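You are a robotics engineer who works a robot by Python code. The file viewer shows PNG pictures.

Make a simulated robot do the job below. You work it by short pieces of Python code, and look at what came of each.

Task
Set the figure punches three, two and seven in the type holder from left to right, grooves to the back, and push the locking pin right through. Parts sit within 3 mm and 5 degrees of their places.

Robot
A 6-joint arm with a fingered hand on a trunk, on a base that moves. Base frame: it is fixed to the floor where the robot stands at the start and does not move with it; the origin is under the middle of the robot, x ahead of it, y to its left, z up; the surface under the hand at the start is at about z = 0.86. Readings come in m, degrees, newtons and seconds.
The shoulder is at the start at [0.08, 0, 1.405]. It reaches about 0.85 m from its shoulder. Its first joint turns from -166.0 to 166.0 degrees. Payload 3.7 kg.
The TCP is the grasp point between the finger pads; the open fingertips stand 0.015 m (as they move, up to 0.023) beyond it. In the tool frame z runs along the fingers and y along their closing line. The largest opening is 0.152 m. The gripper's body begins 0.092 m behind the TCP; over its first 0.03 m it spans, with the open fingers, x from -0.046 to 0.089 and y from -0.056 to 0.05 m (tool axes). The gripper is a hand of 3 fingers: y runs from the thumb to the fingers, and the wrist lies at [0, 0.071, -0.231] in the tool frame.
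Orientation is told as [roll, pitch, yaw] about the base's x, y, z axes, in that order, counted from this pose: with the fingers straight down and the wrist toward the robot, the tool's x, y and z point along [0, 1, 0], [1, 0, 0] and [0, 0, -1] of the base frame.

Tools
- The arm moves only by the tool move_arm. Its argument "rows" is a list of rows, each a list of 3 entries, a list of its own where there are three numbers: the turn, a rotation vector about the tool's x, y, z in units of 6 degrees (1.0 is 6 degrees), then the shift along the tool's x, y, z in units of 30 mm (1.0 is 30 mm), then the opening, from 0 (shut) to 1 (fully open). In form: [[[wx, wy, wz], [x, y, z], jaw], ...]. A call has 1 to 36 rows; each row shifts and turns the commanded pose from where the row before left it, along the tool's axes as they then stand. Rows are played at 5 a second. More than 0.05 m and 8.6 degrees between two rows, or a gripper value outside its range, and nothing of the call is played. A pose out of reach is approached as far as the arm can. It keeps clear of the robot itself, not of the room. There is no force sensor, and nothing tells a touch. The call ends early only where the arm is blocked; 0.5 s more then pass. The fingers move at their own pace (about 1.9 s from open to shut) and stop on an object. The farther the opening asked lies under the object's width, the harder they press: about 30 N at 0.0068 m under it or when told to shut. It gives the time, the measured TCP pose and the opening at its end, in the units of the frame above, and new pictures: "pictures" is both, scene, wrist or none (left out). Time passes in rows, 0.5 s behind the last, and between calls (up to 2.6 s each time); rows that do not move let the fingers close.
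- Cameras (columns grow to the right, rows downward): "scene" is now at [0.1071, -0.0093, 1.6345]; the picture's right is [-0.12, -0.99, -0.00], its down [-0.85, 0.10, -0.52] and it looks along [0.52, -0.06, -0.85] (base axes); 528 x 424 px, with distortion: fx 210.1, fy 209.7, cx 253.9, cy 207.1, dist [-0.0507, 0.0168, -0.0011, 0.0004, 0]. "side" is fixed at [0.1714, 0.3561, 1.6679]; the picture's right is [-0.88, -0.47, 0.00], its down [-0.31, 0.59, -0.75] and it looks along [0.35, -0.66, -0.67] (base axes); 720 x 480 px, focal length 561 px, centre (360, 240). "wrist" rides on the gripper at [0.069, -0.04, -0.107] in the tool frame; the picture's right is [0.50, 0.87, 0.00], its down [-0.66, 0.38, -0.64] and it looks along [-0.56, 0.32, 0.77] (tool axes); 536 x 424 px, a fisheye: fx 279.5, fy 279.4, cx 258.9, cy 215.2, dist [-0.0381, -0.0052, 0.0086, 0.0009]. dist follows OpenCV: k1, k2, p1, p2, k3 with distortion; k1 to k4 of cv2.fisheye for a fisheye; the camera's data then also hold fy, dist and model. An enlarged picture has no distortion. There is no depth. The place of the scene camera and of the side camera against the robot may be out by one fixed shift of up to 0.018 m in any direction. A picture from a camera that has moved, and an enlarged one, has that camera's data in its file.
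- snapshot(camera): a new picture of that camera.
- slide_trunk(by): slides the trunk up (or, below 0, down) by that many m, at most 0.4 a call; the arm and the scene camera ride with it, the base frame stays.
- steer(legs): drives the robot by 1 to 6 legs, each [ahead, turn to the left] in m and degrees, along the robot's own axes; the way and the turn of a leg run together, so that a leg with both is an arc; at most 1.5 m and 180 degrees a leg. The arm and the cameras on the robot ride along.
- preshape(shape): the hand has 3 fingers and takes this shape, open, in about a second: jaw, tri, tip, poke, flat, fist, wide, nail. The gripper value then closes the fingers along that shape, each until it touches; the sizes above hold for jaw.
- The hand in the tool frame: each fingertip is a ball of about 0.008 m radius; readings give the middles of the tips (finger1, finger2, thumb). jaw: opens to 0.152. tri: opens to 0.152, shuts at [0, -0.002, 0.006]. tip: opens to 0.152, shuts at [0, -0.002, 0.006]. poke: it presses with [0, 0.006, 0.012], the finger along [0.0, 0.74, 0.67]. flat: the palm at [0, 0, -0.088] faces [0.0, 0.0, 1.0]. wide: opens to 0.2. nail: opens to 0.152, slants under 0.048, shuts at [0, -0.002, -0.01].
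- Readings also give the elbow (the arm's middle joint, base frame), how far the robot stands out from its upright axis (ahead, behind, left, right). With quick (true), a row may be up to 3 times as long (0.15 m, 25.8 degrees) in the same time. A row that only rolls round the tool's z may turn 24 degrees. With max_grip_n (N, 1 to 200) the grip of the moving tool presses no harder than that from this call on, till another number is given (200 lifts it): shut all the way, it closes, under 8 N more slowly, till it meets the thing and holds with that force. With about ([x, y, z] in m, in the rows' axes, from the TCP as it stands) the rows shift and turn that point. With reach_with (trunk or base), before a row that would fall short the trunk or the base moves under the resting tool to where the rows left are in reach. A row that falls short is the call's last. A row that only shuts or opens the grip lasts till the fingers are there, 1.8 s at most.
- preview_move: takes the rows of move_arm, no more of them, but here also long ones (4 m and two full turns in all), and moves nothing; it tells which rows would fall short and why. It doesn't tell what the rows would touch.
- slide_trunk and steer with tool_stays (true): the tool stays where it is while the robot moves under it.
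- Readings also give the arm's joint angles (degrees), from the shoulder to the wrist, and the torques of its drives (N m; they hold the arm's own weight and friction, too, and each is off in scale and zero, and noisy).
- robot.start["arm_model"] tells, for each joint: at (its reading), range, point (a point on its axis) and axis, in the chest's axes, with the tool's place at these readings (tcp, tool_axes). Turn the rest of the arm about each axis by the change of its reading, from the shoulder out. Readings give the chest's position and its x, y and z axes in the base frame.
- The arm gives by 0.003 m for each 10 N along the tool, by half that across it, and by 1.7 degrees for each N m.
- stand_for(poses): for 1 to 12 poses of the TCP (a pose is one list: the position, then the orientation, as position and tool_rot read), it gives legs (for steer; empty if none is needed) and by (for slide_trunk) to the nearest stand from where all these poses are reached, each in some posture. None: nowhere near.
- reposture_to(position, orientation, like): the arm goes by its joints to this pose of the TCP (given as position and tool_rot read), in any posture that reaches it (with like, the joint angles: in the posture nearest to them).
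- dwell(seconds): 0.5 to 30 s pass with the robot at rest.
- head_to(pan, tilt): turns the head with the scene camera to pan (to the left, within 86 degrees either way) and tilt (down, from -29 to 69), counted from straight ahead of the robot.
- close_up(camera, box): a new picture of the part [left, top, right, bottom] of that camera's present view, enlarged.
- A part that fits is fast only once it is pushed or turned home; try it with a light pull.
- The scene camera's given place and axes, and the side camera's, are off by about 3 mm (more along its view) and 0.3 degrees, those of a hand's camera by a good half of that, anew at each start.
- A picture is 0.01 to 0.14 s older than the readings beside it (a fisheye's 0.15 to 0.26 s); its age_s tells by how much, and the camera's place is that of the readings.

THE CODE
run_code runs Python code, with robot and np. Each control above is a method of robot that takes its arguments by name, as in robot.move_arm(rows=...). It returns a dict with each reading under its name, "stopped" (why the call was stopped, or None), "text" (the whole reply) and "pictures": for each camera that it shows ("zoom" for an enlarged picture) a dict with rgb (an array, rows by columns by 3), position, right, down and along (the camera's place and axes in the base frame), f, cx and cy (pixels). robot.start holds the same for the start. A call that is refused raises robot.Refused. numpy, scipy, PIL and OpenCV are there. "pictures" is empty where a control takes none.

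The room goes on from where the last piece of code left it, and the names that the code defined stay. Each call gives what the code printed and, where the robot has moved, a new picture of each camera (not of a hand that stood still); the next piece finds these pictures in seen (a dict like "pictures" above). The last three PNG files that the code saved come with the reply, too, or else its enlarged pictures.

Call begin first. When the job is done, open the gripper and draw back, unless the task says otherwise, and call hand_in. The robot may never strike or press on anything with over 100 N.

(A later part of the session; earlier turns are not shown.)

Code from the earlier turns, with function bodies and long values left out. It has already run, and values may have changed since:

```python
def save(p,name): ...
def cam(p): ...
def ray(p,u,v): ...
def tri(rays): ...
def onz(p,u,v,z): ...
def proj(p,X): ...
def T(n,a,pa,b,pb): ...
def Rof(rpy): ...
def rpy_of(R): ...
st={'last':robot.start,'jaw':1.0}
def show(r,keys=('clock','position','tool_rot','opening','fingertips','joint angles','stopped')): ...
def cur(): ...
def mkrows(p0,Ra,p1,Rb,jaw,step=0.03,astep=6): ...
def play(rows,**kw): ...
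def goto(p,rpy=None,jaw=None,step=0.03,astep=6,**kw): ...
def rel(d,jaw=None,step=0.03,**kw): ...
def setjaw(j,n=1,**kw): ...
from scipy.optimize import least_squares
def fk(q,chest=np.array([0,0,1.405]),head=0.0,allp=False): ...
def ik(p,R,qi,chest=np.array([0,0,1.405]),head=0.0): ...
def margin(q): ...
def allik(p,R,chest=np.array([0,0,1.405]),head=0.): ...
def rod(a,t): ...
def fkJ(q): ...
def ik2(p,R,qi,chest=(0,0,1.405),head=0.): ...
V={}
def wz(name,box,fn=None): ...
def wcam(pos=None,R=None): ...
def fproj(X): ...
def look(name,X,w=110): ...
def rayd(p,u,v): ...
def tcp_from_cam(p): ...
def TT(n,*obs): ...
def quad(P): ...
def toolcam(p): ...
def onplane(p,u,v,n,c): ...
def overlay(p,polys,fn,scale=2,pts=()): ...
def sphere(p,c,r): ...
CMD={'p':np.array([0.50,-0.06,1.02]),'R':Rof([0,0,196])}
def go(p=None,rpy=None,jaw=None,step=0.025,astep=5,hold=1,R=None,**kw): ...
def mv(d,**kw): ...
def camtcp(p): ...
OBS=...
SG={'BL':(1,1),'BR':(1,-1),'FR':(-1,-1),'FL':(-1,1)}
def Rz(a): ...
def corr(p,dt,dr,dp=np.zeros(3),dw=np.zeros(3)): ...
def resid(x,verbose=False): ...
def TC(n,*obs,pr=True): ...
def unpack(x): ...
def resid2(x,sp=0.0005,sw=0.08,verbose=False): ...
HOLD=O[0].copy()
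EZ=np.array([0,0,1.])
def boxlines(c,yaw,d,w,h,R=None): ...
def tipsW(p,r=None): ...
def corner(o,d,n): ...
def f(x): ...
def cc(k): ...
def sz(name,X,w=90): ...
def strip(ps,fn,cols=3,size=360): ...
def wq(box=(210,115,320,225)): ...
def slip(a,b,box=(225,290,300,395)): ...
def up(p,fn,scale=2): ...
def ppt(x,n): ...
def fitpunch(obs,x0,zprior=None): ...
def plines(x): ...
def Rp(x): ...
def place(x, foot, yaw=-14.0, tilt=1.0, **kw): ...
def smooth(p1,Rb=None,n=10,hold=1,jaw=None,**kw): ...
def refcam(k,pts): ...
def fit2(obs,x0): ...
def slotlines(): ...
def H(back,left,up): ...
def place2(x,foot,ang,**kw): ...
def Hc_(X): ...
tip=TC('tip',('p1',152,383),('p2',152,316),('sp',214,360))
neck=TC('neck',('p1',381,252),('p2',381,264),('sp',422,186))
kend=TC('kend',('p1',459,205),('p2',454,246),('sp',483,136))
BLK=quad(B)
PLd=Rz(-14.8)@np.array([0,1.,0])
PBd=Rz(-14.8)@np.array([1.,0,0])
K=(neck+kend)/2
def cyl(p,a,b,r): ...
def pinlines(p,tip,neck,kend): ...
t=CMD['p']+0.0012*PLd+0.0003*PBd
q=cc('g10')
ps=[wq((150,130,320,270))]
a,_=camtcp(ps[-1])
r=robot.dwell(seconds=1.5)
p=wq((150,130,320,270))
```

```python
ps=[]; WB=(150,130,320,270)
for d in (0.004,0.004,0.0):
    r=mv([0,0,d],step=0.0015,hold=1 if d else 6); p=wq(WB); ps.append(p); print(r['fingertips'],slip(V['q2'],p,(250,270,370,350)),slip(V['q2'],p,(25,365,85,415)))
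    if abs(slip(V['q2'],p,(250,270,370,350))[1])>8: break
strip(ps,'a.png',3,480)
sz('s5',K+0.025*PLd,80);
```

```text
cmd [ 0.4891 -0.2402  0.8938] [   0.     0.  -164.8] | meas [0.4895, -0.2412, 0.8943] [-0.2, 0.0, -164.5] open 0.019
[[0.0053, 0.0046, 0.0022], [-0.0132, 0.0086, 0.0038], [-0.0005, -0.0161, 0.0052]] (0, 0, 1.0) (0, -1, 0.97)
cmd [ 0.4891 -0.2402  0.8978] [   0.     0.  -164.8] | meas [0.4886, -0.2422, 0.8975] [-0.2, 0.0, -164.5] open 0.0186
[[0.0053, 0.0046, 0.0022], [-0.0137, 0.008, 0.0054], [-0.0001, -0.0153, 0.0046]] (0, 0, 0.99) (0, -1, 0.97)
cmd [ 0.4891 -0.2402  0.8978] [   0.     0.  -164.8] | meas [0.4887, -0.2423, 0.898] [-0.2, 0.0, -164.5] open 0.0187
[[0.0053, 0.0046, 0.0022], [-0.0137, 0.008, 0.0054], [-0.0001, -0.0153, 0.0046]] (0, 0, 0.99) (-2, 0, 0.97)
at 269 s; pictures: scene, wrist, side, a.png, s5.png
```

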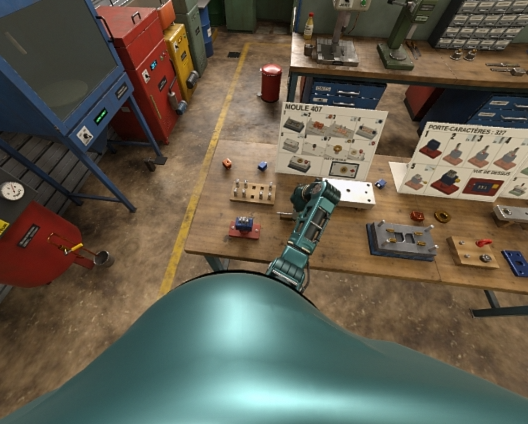

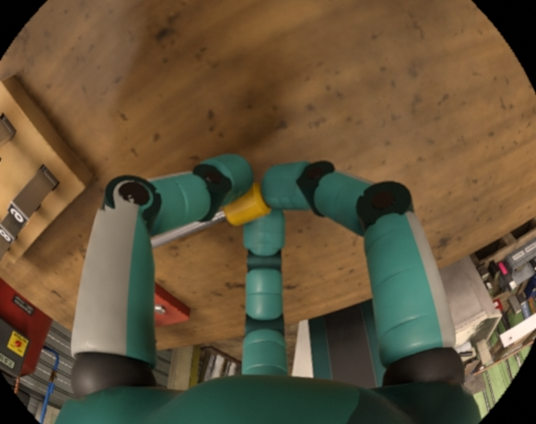

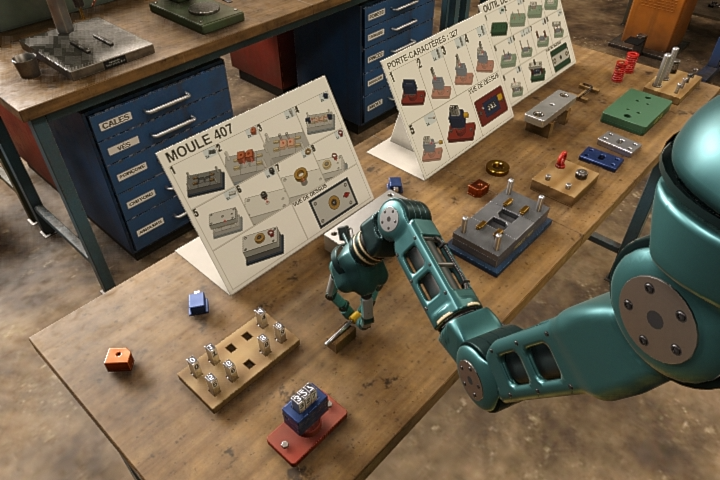

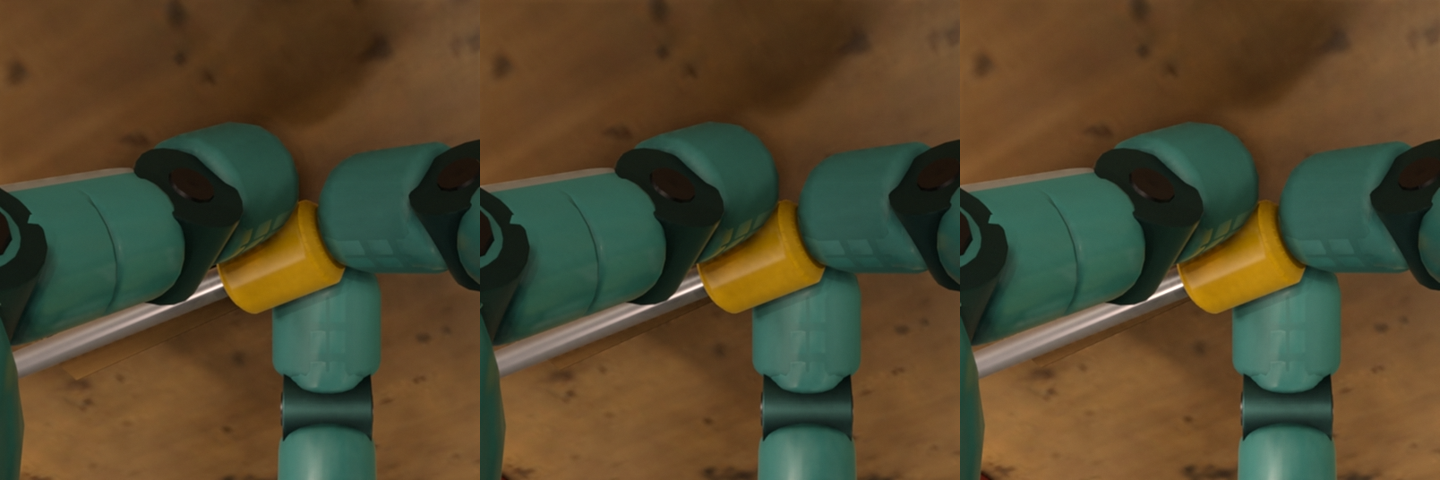

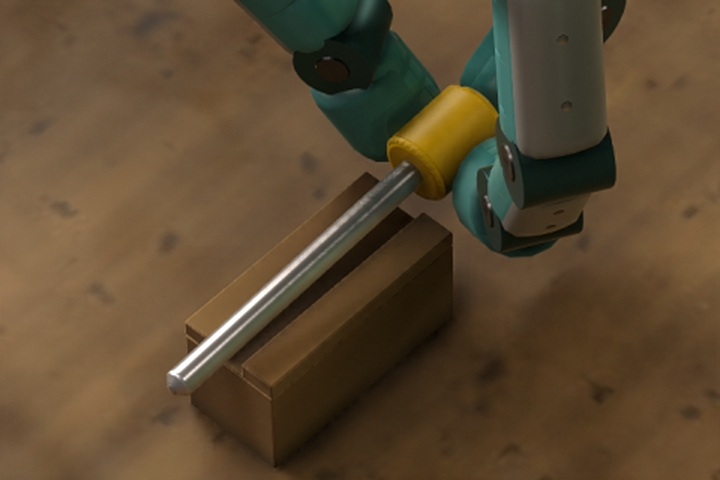

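```python
smooth([CMD['p'][0],CMD['p'][1],0.926],n=6,hold=0); p=wq(WB); print(slip(V['q2'],p,(250,270,370,350)),slip(V['q2'],p,(25,365,85,415)))
t=H(8,-140,0); smooth([t[0],t[1],0.926],n=12,hold=3); print(st['last']['joint angles'])
p=wz('q3',[120,150,300,300]); camtcp(p); up(p,'q3.png')
sz('s6',H(8,-65,-10),110); up(V['s6'],'s6.png')
sc=robot.snapshot(camera='scene')['pictures']['scene']; u,v=proj(sc,H(8,-55,-10)+np.array([-0.001,0.010,-0.009])); print(u,v)
p=robot.close_up(camera='scene',box=[int(u-30),int(v-24),int(u+30),int(v+24)])['pictures']['zoom']; V['c6']=p; up(p,'c6.png')
```

```text
cmd [ 0.4891 -0.2402  0.926 ] [   0.     0.  -164.8] | meas [0.4887, -0.241, 0.9267] [-0.2, 0.0, -164.5] open 0.0184 [[0.0078, 0.004, 0.002], [-0.0137, 0.008, 0.0054], [-0.0001, -0.0153, 0.0046]]
(1, 0, 0.96) (15, -7, 0.95)
cmd [ 0.4341 -0.16    0.926 ] [   0.     0.  -164.8] | meas [0.4346, -0.1601, 0.9263] [-0.2, 0.0, -164.5] open 0.0193 [[0.0075, 0.0044, 0.0012], [-0.0137, 0.008, 0.0054], [-0.0001, -0.0153, 0.0046]]
[32.1, 10.1, 0.0, 110.2, 28.4, -90.8, 140.6]
   camtcp [ 0.4339 -0.1601  0.9272] [  -0.23   -0.01 -164.64]
258.64573668560945 224.12380927460345
at 274 s; pictures: scene, wrist, side, q3.png, s6.png, c6.png
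```

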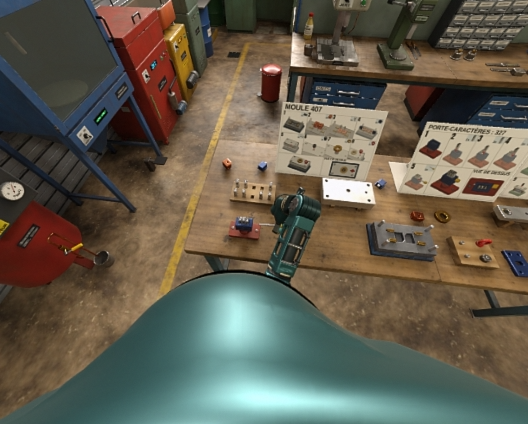

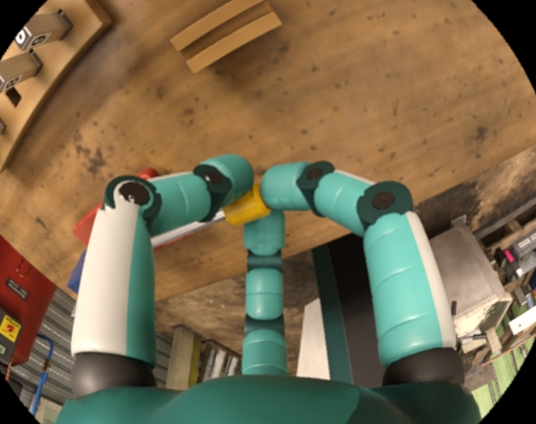

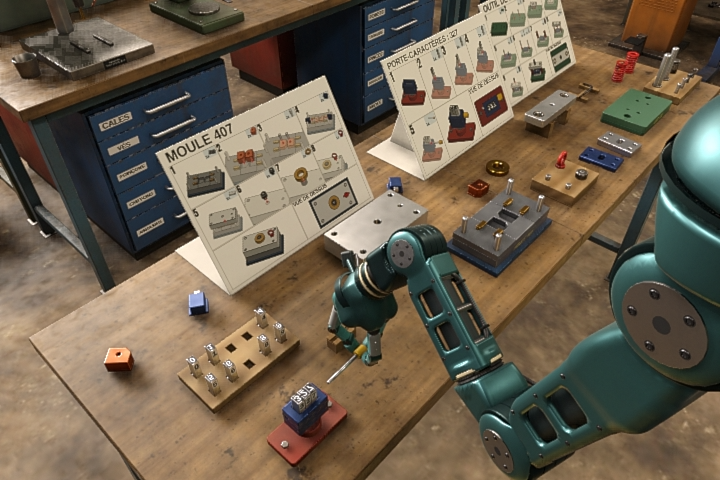

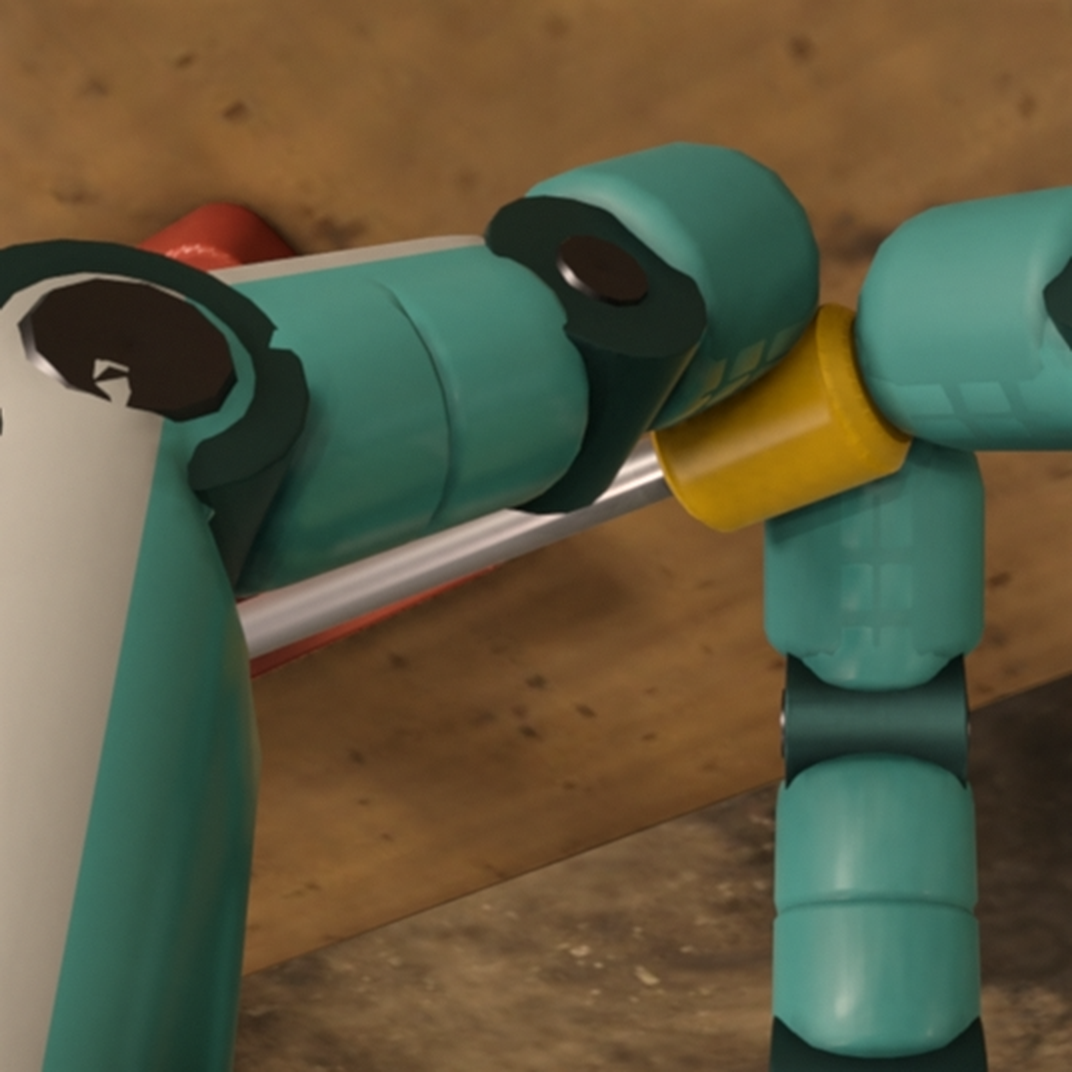

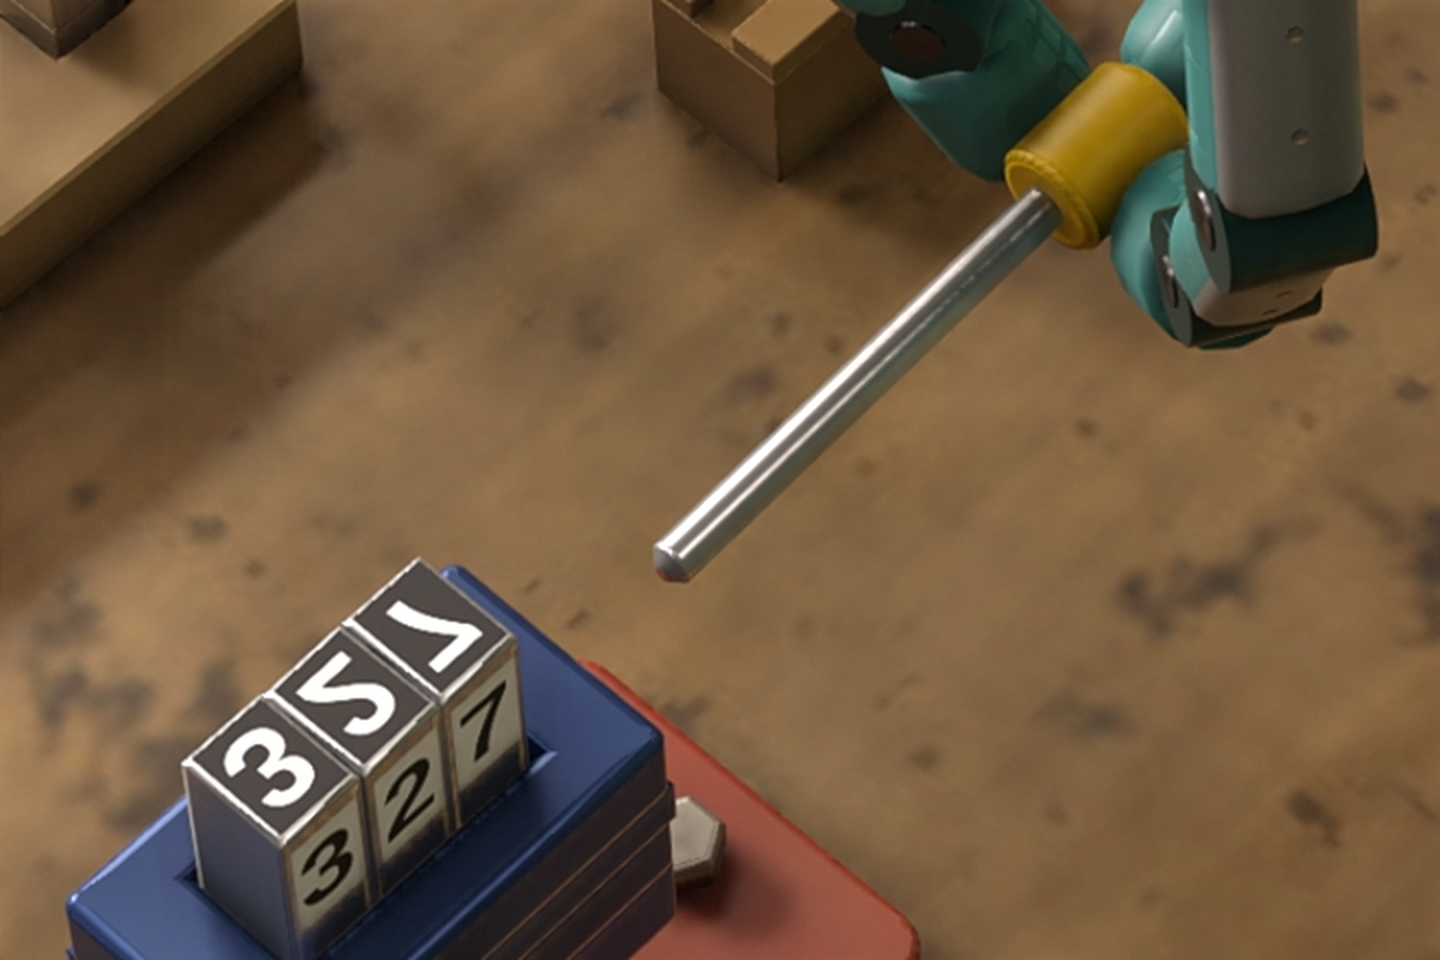

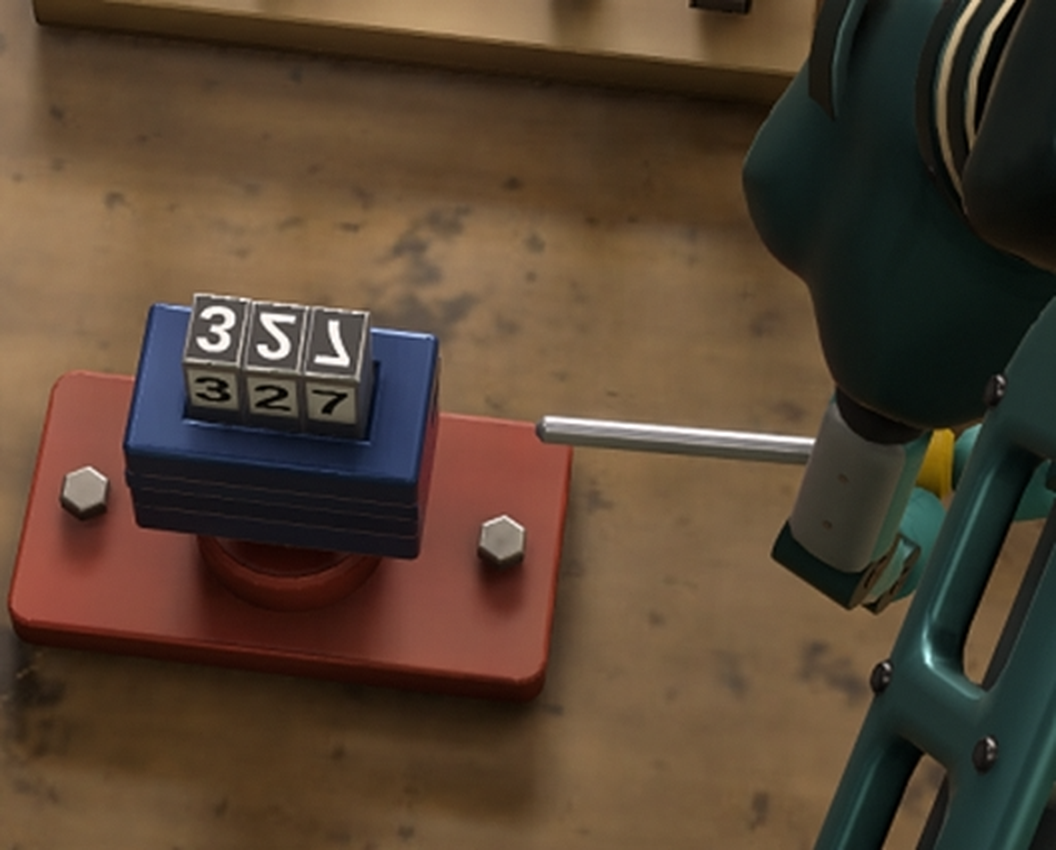

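```python
# params: slot half depth, half width, band half depth, half width, band ztop, zbot, hole back lo, hi, punch top z, yaw
def hp(t,n):
    sd,sw,bd,bw,z1,z0,h0,h1,pz,yaw,pw,pd=t
    if n[0]=='s': v=[SG[n[1:]][0]*sd,SG[n[1:]][1]*sw,0]
    elif n[0] in 'TU': v=[SG[n[1:]][0]*bd,SG[n[1:]][1]*bw,z1 if n[0]=='T' else z0]
    elif n[0] in 'rl': v=[h1 if n[2]=='B' else h0,bw if n[0]=='l' else -bw,z1 if n[1]=='T' else z0]
    elif n[0]=='p': v=[SG[n[1:]][0]*pd,SG[n[1:]][1]*pw,pz]
    return HOLD[:3]+Rz(yaw)@np.array(v)/1000
HOBS={k:{'s'+n:uv for n,uv in o.items()} for k,o in OBS.items() if k!='h3'}
HOBS['m2']={'sBR':(193,347),'sFR':(291,432),'TBR':(237,210),'UBR':(250,178),'TFR':(407,382),'UFR':(417,345),'rUB':(280,205),'rUF':(327,252),'rTF':(315,284),'rTB':(269,237)}
HOBS['m3']={'sBR':(206,359),'sFR':(331,425),'TBR':(223,216),'UBR':(239,182),'TFR':(447,357),'UFR':(460,317),'rUB':(277,203),'rUF':(336,240),'rTF':(322,275),'rTB':(264,240)}
HOBS['k6']={'sBL':(93,175),'sBR':(347,180),'sFR':(342,292),'TBL':(28,99),'UBL':(34,86),'TBR':(416,104),'UBR':(410,90)}
HOBS['k2']={'sBL':(187,189),'sBR':(438,175),'sFR':(433,285),'sFL':(199,298),'TBL':(118,120),'UBL':(122,106),'TBR':(500,94),'UBR':(493,80)}
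HOBS['s4']={'sBL':(230,282),'sFL':(315,351),'sFR':(490,196),'TBL':(155,333),'UBL':(160,351),'TFR':(568,221),'UFR':(571,241),'lTB':(182,358),'lTF':(212,384),'lUF':(215,403),'lUB':(186,379),'pBL':(234,205),'pBR':(394,65),'pFR':(464,121),'pFL':(302,263)}
HOBS['s6']={'sBL':(87,439),'sFR':(279,377),'TFR':(335,391),'UFR':(337,408),'pBL':(90.5,382),'pBR':(209.5,278),'pFR':(260,320),'pFL':(142,423)}
HOBS['c6']={'sFL':(90.5,208.5),'sFR':(185,220),'sBR':(190.5,180.5),'pBL':(96.5,146.5),'pBR':(186,155.5),'pFR':(181,190.5),'pFL':(91.5,180.5)}
hv=list(HOBS)
def basecam(k):
    if k[0]=='c':
        z=dict(V[k]); z['position']=V[k]['position']+np.array([-0.001,-0.010,0.009]); return z
    return cc(k)
BC={k:basecam(k) for k in hv}
def hres(x,vb=False):
    t=x[:12];N=x[12:].reshape(-1,6);out=[[(t[8]-23.8)/0.5,(t[10]-18.1)/0.3,(t[11]-7.9)/0.3]]
    for i,k in enumerate(hv):
        out+=[N[i,:3]/(0.005 if k[0]=='c' else 0.001),N[i,3:]/np.radians(0.3 if k[0] in 'cs' else 0.15)]
        q=corr(BC[k],np.zeros(3),np.zeros(3),N[i,:3],N[i,3:]); e=np.array([proj(q,hp(t,n))-uv for n,uv in HOBS[k].items()]); out.append(e.ravel()/1.2)
        if vb: print(k,np.round(N[i,:3]*1e3,1),np.round(np.degrees(N[i,3:]),2),dict(zip(HOBS[k],np.round(e,1).tolist())))
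    return np.concatenate(out)
x0=np.r_[9.85,20.25,17.9,31.3,-11,-17.5,3.5,12.5,23.8,-14.4,18,8,np.zeros(6*len(hv))]
s=least_squares(hres,x0,x_scale=np.r_[np.ones(12),np.ones(6*len(hv))*1e-3],loss='soft_l1',max_nfev=20); hres(s.x,True); HT=s.x[:12].copy(); HN=dict(zip(hv,s.x[12:].reshape(-1,6))); print(HT)
```

```text
h4 [0.1 0.4 0. ] [ 0.06 -0.    0.  ] {'sBL': [2.1, 0.1], 'sBR': [0.7, -1.3], 'sFR': [-5.5, -0.1], 'sFL': [-0.7, 1.5]}
h5 [ 0.6 -0.7 -0.1] [ 0.01 -0.02  0.  ] {'sBL': [0.5, 0.0], 'sBR': [0.6, -2.6], 'sFR': [-0.5, 0.1], 'sFL': [-0.7, 1.5]}
h6 [-0.9 -0.3  1.3] [-0.    0.05 -0.03] {'sBL': [-0.4, 0.0], 'sBR': [2.3, -0.8], 'sFR': [-1.1, 1.1], 'sFL': [0.2, 0.0]}
h1 [-0.3 -0.5 -0.1] [-0.01  0.01  0.02] {'sBR': [0.3, -0.1], 'sFR': [-0.8, -0.6], 'sFL': [-0.3, 0.9], 'sBL': [0.9, -0.1]}
h2 [ 1.4  0.2 -0.1] [-0.02 -0.03  0.06] {'sBR': [-0.9, -0.1], 'sFR': [-2.6, 1.7], 'sFL': [0.9, -0.3], 'sBL': [2.9, -0.7]}
m2 [-0.9 -3.  -0.2] [-0.03  0.06  0.06] {'sBR': [-1.1, -2.7], 'sFR': [2.5, 0.8], 'TBR': [0.9, -1.0], 'UBR': [0.6, -1.1], 'TFR': [3.2, -1.9], 'UFR': [-0.4, 1.8], 'rUB': [0.2, 2.3], 'rUF': [-3.5, -0.4], 'rTF': [-1.2, 0.3], 'rTB': [-0.2, 2.7]}
m3 [-0.6 -3.3 -1.2] [-0.13  0.01  0.05] {'sBR': [-3.0, -2.5], 'sFR': [0.4, 1.2], 'TBR': [0.7, 0.7], 'UBR': [0.6, -1.7], 'TFR': [3.8, -3.4], 'UFR': [-0.5, -0.0], 'rUB': [0.9, 1.1], 'rUF': [-1.5, -0.7], 'rTF': [-0.1, 0.9], 'rTB': [-0.7, 0.6]}
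k6 [ 0.2  0.8 -0.3] [ 0.02 -0.04 -0.07] {'sBL': [0.2, 1.9], 'sBR': [0.5, 0.3], 'sFR': [-3.3, -0.8], 'TBL': [-0.2, -0.4], 'UBL': [0.2, -0.6], 'TBR': [-0.5, -0.3], 'UBR': [0.8, 0.4]}
k2 [ 0.2  1.1 -0.5] [ 0.04 -0.03 -0.07] {'sBL': [0.4, 1.5], 'sBR': [-0.2, -0.4], 'sFR': [-1.3, -0.2], 'sFL': [-0.3, 0.4], 'TBL': [0.4, -0.8], 'UBL': [0.0, -0.2], 'TBR': [0.2, -0.4], 'UBR': [0.1, 0.7]}
s4 [-0.4 -0.3 -0.2] [ 0.05 -0.04 -0.09] {'sBL': [2.5, 0.7], 'sFL': [-3.4, 1.6], 'sFR': [-5.4, 0.9], 'TBL': [0.5, -0.9], 'UBL': [-1.1, 1.9], 'TFR': [-0.5, -1.2], 'UFR': [-2.2, -0.3], 'lTB': [-3.4, -5.1], 'lTF': [2.4, 1.2], 'lUF': [2.5, 2.8], 'lUB': [-4.1, -5.4], 'pBL': [1.9, -0.7], 'pBR': [2.8, -0.2], 'pFR': [0.2, -0.3], 'pFL': [1.4, 0.0]}
s6 [ 0.  -0.1 -0.2] [ 0.03 -0.01 -0.1 ] {'sBL': [1.9, -0.2], 'sFR': [-4.4, -1.3], 'TFR': [0.6, 1.6], 'UFR': [-0.5, -0.0], 'pBL': [1.0, -0.9], 'pBR': [0.4, 0.4], 'pFR': [-0.4, -0.4], 'pFL': [-0.8, 1.4]}
c6 [-3.   1.7  2.9] [ 0.08  0.03 -0.1 ] {'sFL': [-1.2, 0.4], 'sFR': [0.2, 0.7], 'sBR': [1.6, -1.1], 'pBL': [1.1, -1.3], 'pBR': [0.2, 0.4], 'pFR': [-0.8, 0.6], 'pFL': [-0.9, -0.3]}
[  9.8122  20.319   18.2178  31.5563 -11.1181 -17.6393   3.3043  12.3393
  23.2565 -14.6279  18.5141   8.2273]
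at 274 s; pictures: none, as the robot has not moved
```

```python
HB=Rz(HT[9])@np.array([1.,0,0]); HL=Rz(HT[9])@np.array([0,1.,0])
def regcam(k,like):
    return corr(basecam(k),np.zeros(3),np.zeros(3),HN[like][:3],HN[like][3:])
LS=0.0672
def pinpts(y):  # y: tip back,left,up (mm), yaw (tip toward back +), pitch (tip up +) in degrees
    T=H(*y[:3]); a,b=np.radians(y[3:5]); d=np.cos(b)*(np.cos(a)*HL+np.sin(a)*HB)+np.sin(b)*EZ
    return T,T-LS*d,T-(LS+0.0195)*d,d
def linedist(p,uv,T,d):
    o,r=ray(p,*uv); n=np.cross(r,d); n/=np.linalg.norm(n); return (T-o)@n
def fitpin(edges,pts,y0):
    def f(y):
        T,N,E,d=pinpts(y); o=[]
        for p,uv,rad,sig in edges: o.append((abs(linedist(p,uv,T,d))-rad)/sig)
        for p,uv,s_,sig in pts:
            X=T-s_*d; o+=list((proj(p,X)-uv)*((X-p['position'])@p['along'])/p['f']/sig)
        return np.array(o)
    s=least_squares(f,y0); print('pin tip back %.1f left %.1f up %.1f yaw %.1f pitch %.1f'%tuple(s.x),'res',np.round(s.fun,1)); return s.x
h=lambda u,v:(u/2,v/2)
cs=regcam('s6','s6'); cn=regcam('c6','c6'); cw=cc('q3')
E=[(cw,h(*uv),0.003,0.0005) for uv in ((250,657),(670,495),(238,602),(500,510))]+[(cw,h(*uv),0.008,0.0006) for uv in ((735,531),(900,470))]
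E+=[(cs,h(*uv),0.003,0.00025) for uv in ((660,541),(1032,189),(691,579),(1061,222))]
E+=[(cn,h(*uv),0.003,0.0003) for uv in ((545,416),(812,438),(545,444),(810,465))]
Pt=[(cs,h(672,561),0.0015,0.0003),(cs,h(1046,204),LS,0.0005),(cn,h(545,430),0.0015,0.0003)]
y=fitpin(E,Pt,[8,-53,-16,0,-2])
ya=fitpin(E[6:],Pt,y); yb=fitpin(E[:10],Pt[:2],y)
def pl(p,y):
    T,N,E_,d=pinpts(y); return [(l,'red') for l in cyl(p,T-0.0015*d,N,0.003)+cyl(p,N,E_,0.008)]+[([H(b,-31.55,u) for b,u in ((3.5,-11.1),(12.5,-11.1),(12.5,-17.6),(3.5,-17.6),(3.5,-11.1))],'yellow')]
overlay(cw,pl(cw,y),'a.png');overlay(cs,pl(cs,y),'b.png');overlay(cn,pl(cn,y),'c.png')
```

```text
pin tip back 6.5 left -54.7 up -17.4 yaw 0.3 pitch -5.2 res [-0.7 -1.3  1.1 -1.3 -0.4 -0.6 -0.3 -1.7  0.  -0.3 -0.4  0.3  0.2 -1.2
 -0.2  1.1 -2.5  2.5  3.  -0. ]
pin tip back 5.4 left -54.0 up -15.2 yaw 1.9 pitch -8.2 res [-0.2 -1.6 -0.2 -0.6 -0.4  0.1  0.2 -1.2  0.5  0.6  0.1  0.1  0.  -0.3]
pin tip back 6.8 left -55.6 up -17.8 yaw 0.6 pitch -5.4 res [ 0.2 -1.1  0.2 -1.8 -0.3 -0.7 -0.3 -1.1  0.  -0.8  1.3 -0.4 -1.3  1.7]
at 274 s; pictures: a.png, b.png, c.png
```

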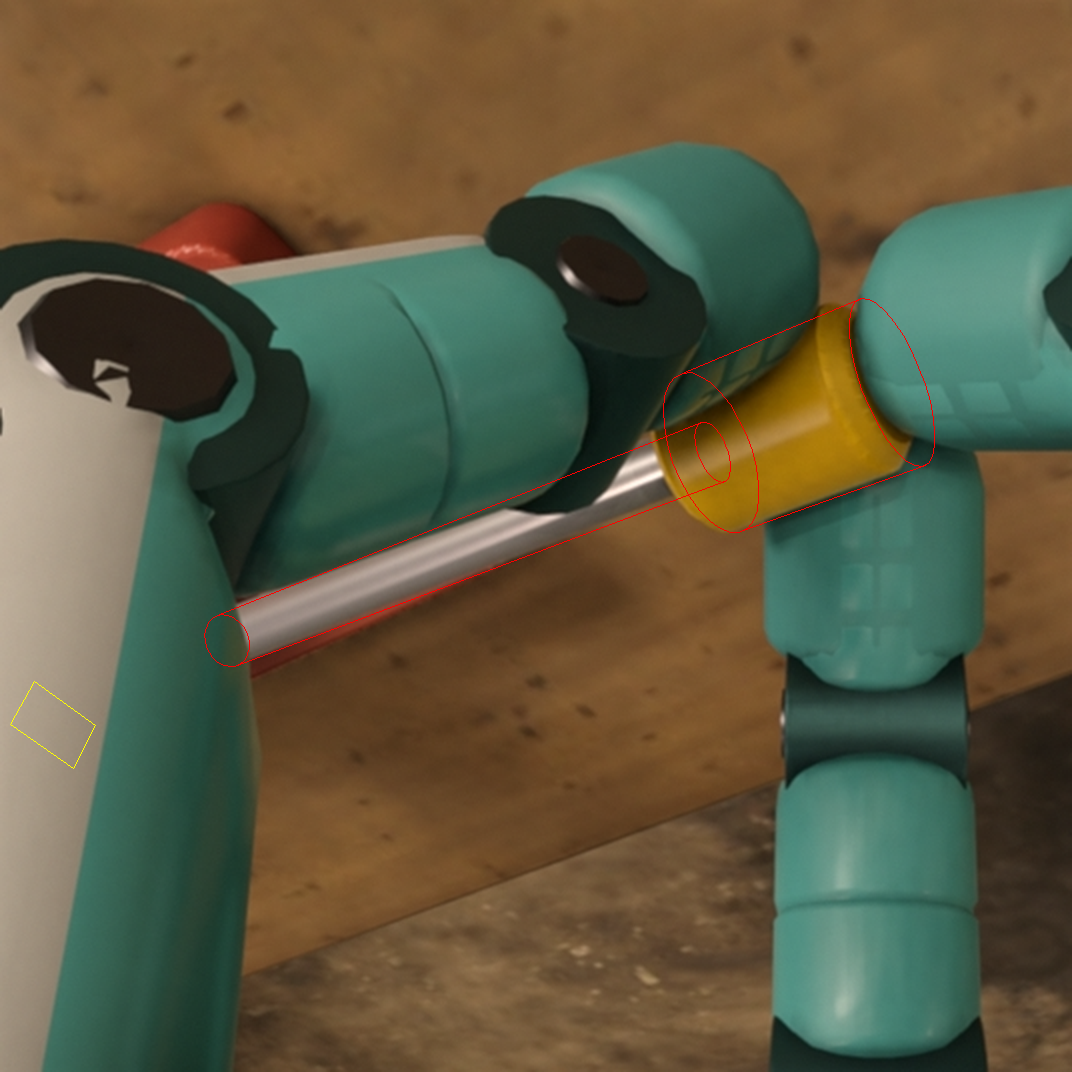

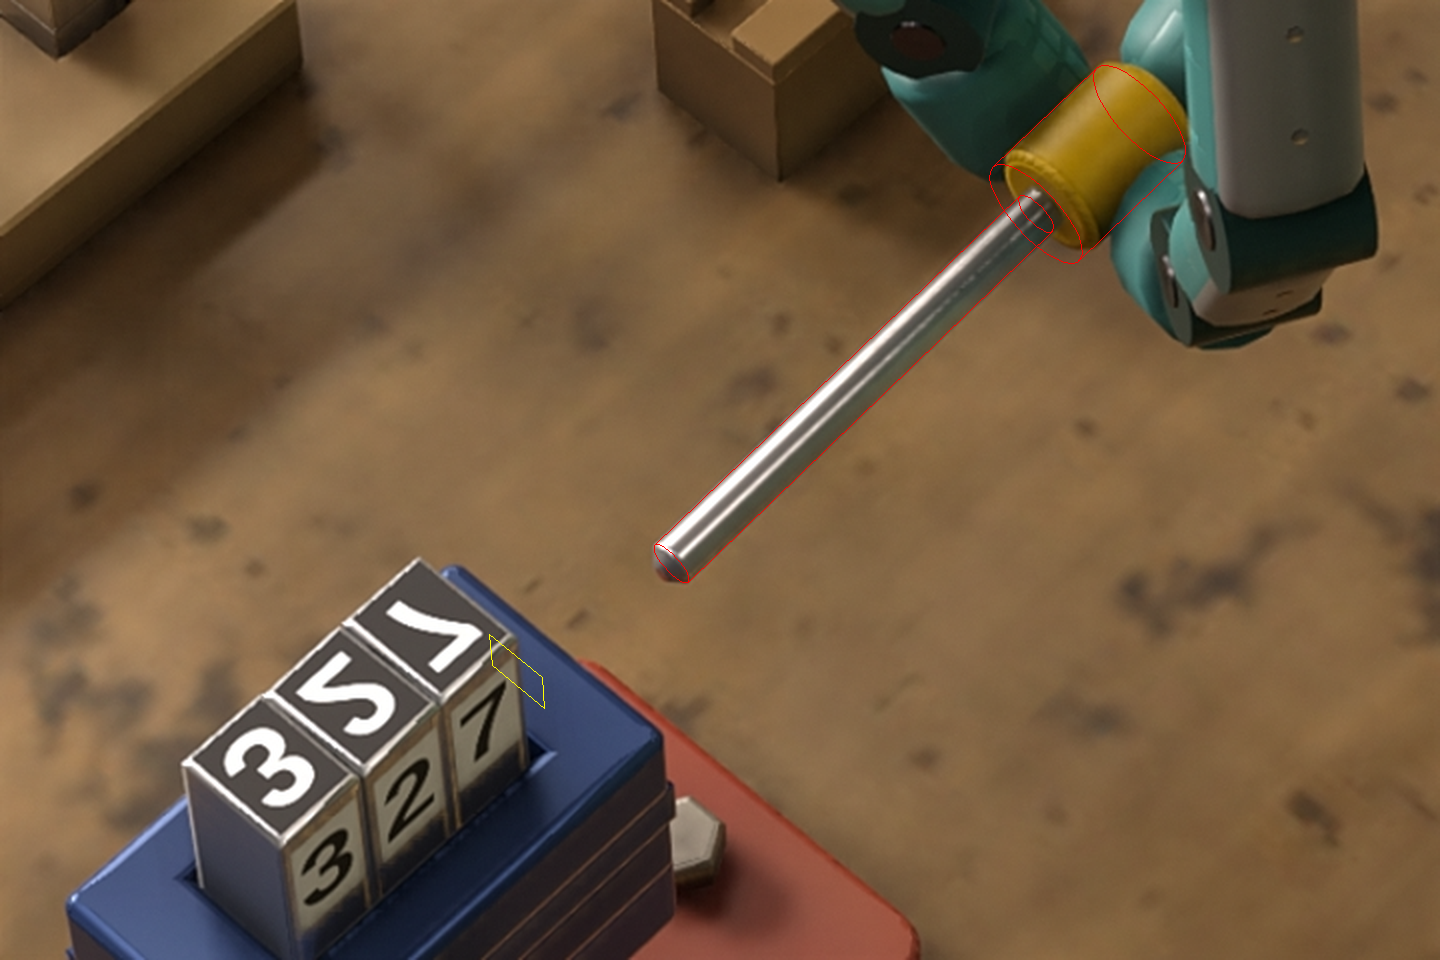

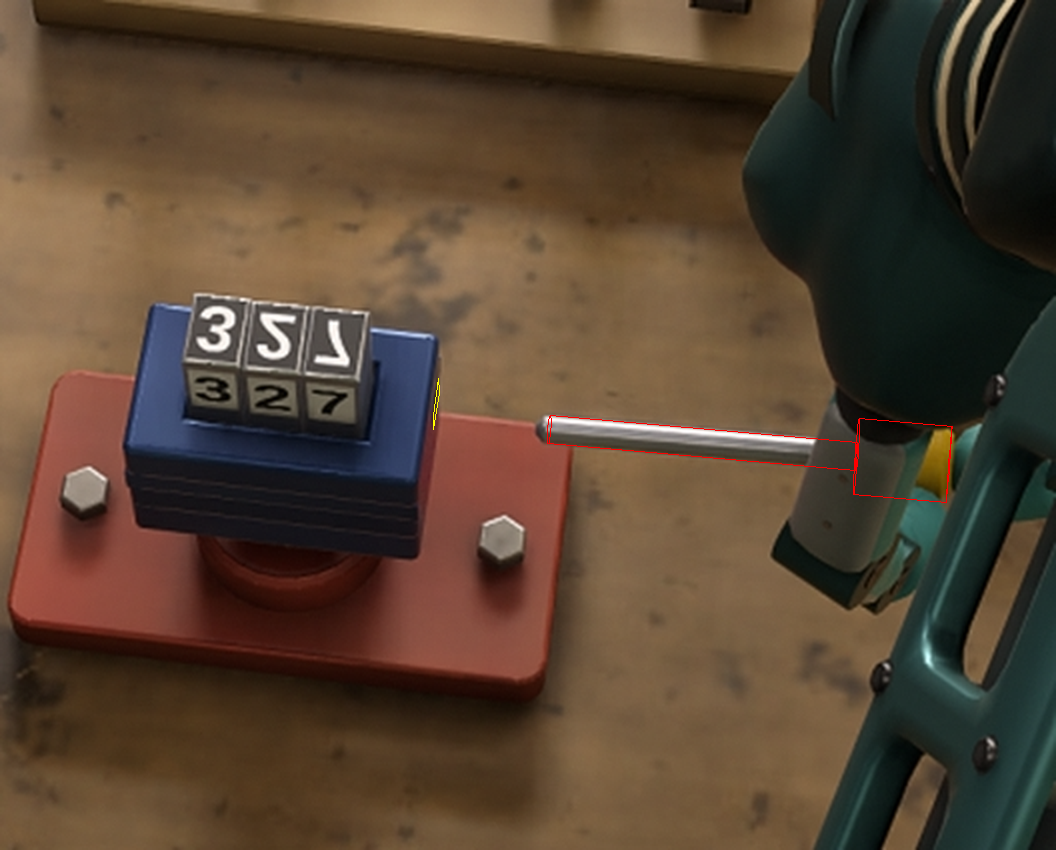

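```python
def pinmove(y,y2,n=None,hold=2,step=0.002):
    T,N,E_,d=pinpts(y); T2,_,_,d2=pinpts(y2); ax=np.cross(d,d2); an=np.arcsin(np.linalg.norm(ax))
    dR=rod(ax/np.linalg.norm(ax),an) if an>1e-6 else np.eye(3)
    p=T2+dR@(CMD['p']-T); R=dR@CMD['R']
    return smooth(p,R,n=n,hold=hold) if n else go(p,R=R,step=step,astep=1,hold=hold)
y=np.array([6.5,-54.7,-17.0,0.5,-5.4]); y1=np.array([33,-54.7,-14.4,0,0.]); pinmove(y,y1,n=8,hold=0)
y2=np.array([33,-5,-14.4,0,0.]); pinmove(y1,y2,n=9,hold=3); print(st['last']['joint angles'])
p=wz('q4',[130,170,290,320]); camtcp(p); up(p,'q4.png')
sz('s7',H(18,-25,-8),110); up(V['s7'],'s7.png')
def cz(name,X,w=60):
    u,v=proj(sc,np.array(X)+np.array([0.004,0.008,-0.012])); h_=w*0.8
    p=robot.close_up(camera='scene',box=[int(u-w/2),int(v-h_/2),int(u+w/2),int(v+h_/2)])['pictures']['zoom']; V[name]=p; up(p,name+'.png'); return p
cz('c7',H(15,-20,-5),50);
```

```text
cmd [ 0.4604 -0.1671  0.9205] [  -4.7    2.7 -164.4] | meas [0.462, -0.1684, 0.9208] [-4.8, 2.7, -164.4] open 0.0185 [[0.0066, 0.0043, 0.002], [-0.0137, 0.008, 0.0054], [-0.0001, -0.0153, 0.0046]]
cmd [ 0.473  -0.119   0.9205] [  -4.7    2.7 -164.4] | meas [0.4728, -0.1185, 0.9213] [-4.8, 2.7, -164.4] open 0.0185 [[0.0066, 0.0043, 0.002], [-0.0137, 0.008, 0.0054], [-0.0001, -0.0153, 0.0046]]
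[26.4, 12.4, 0.0, 104.3, 30.2, -85.3, 145.6]
   camtcp [ 0.4721 -0.1176  0.9216] [  -4.8     2.64 -164.36]
at 279 s; pictures: scene, wrist, side, q4.png, s7.png, c7.png
```

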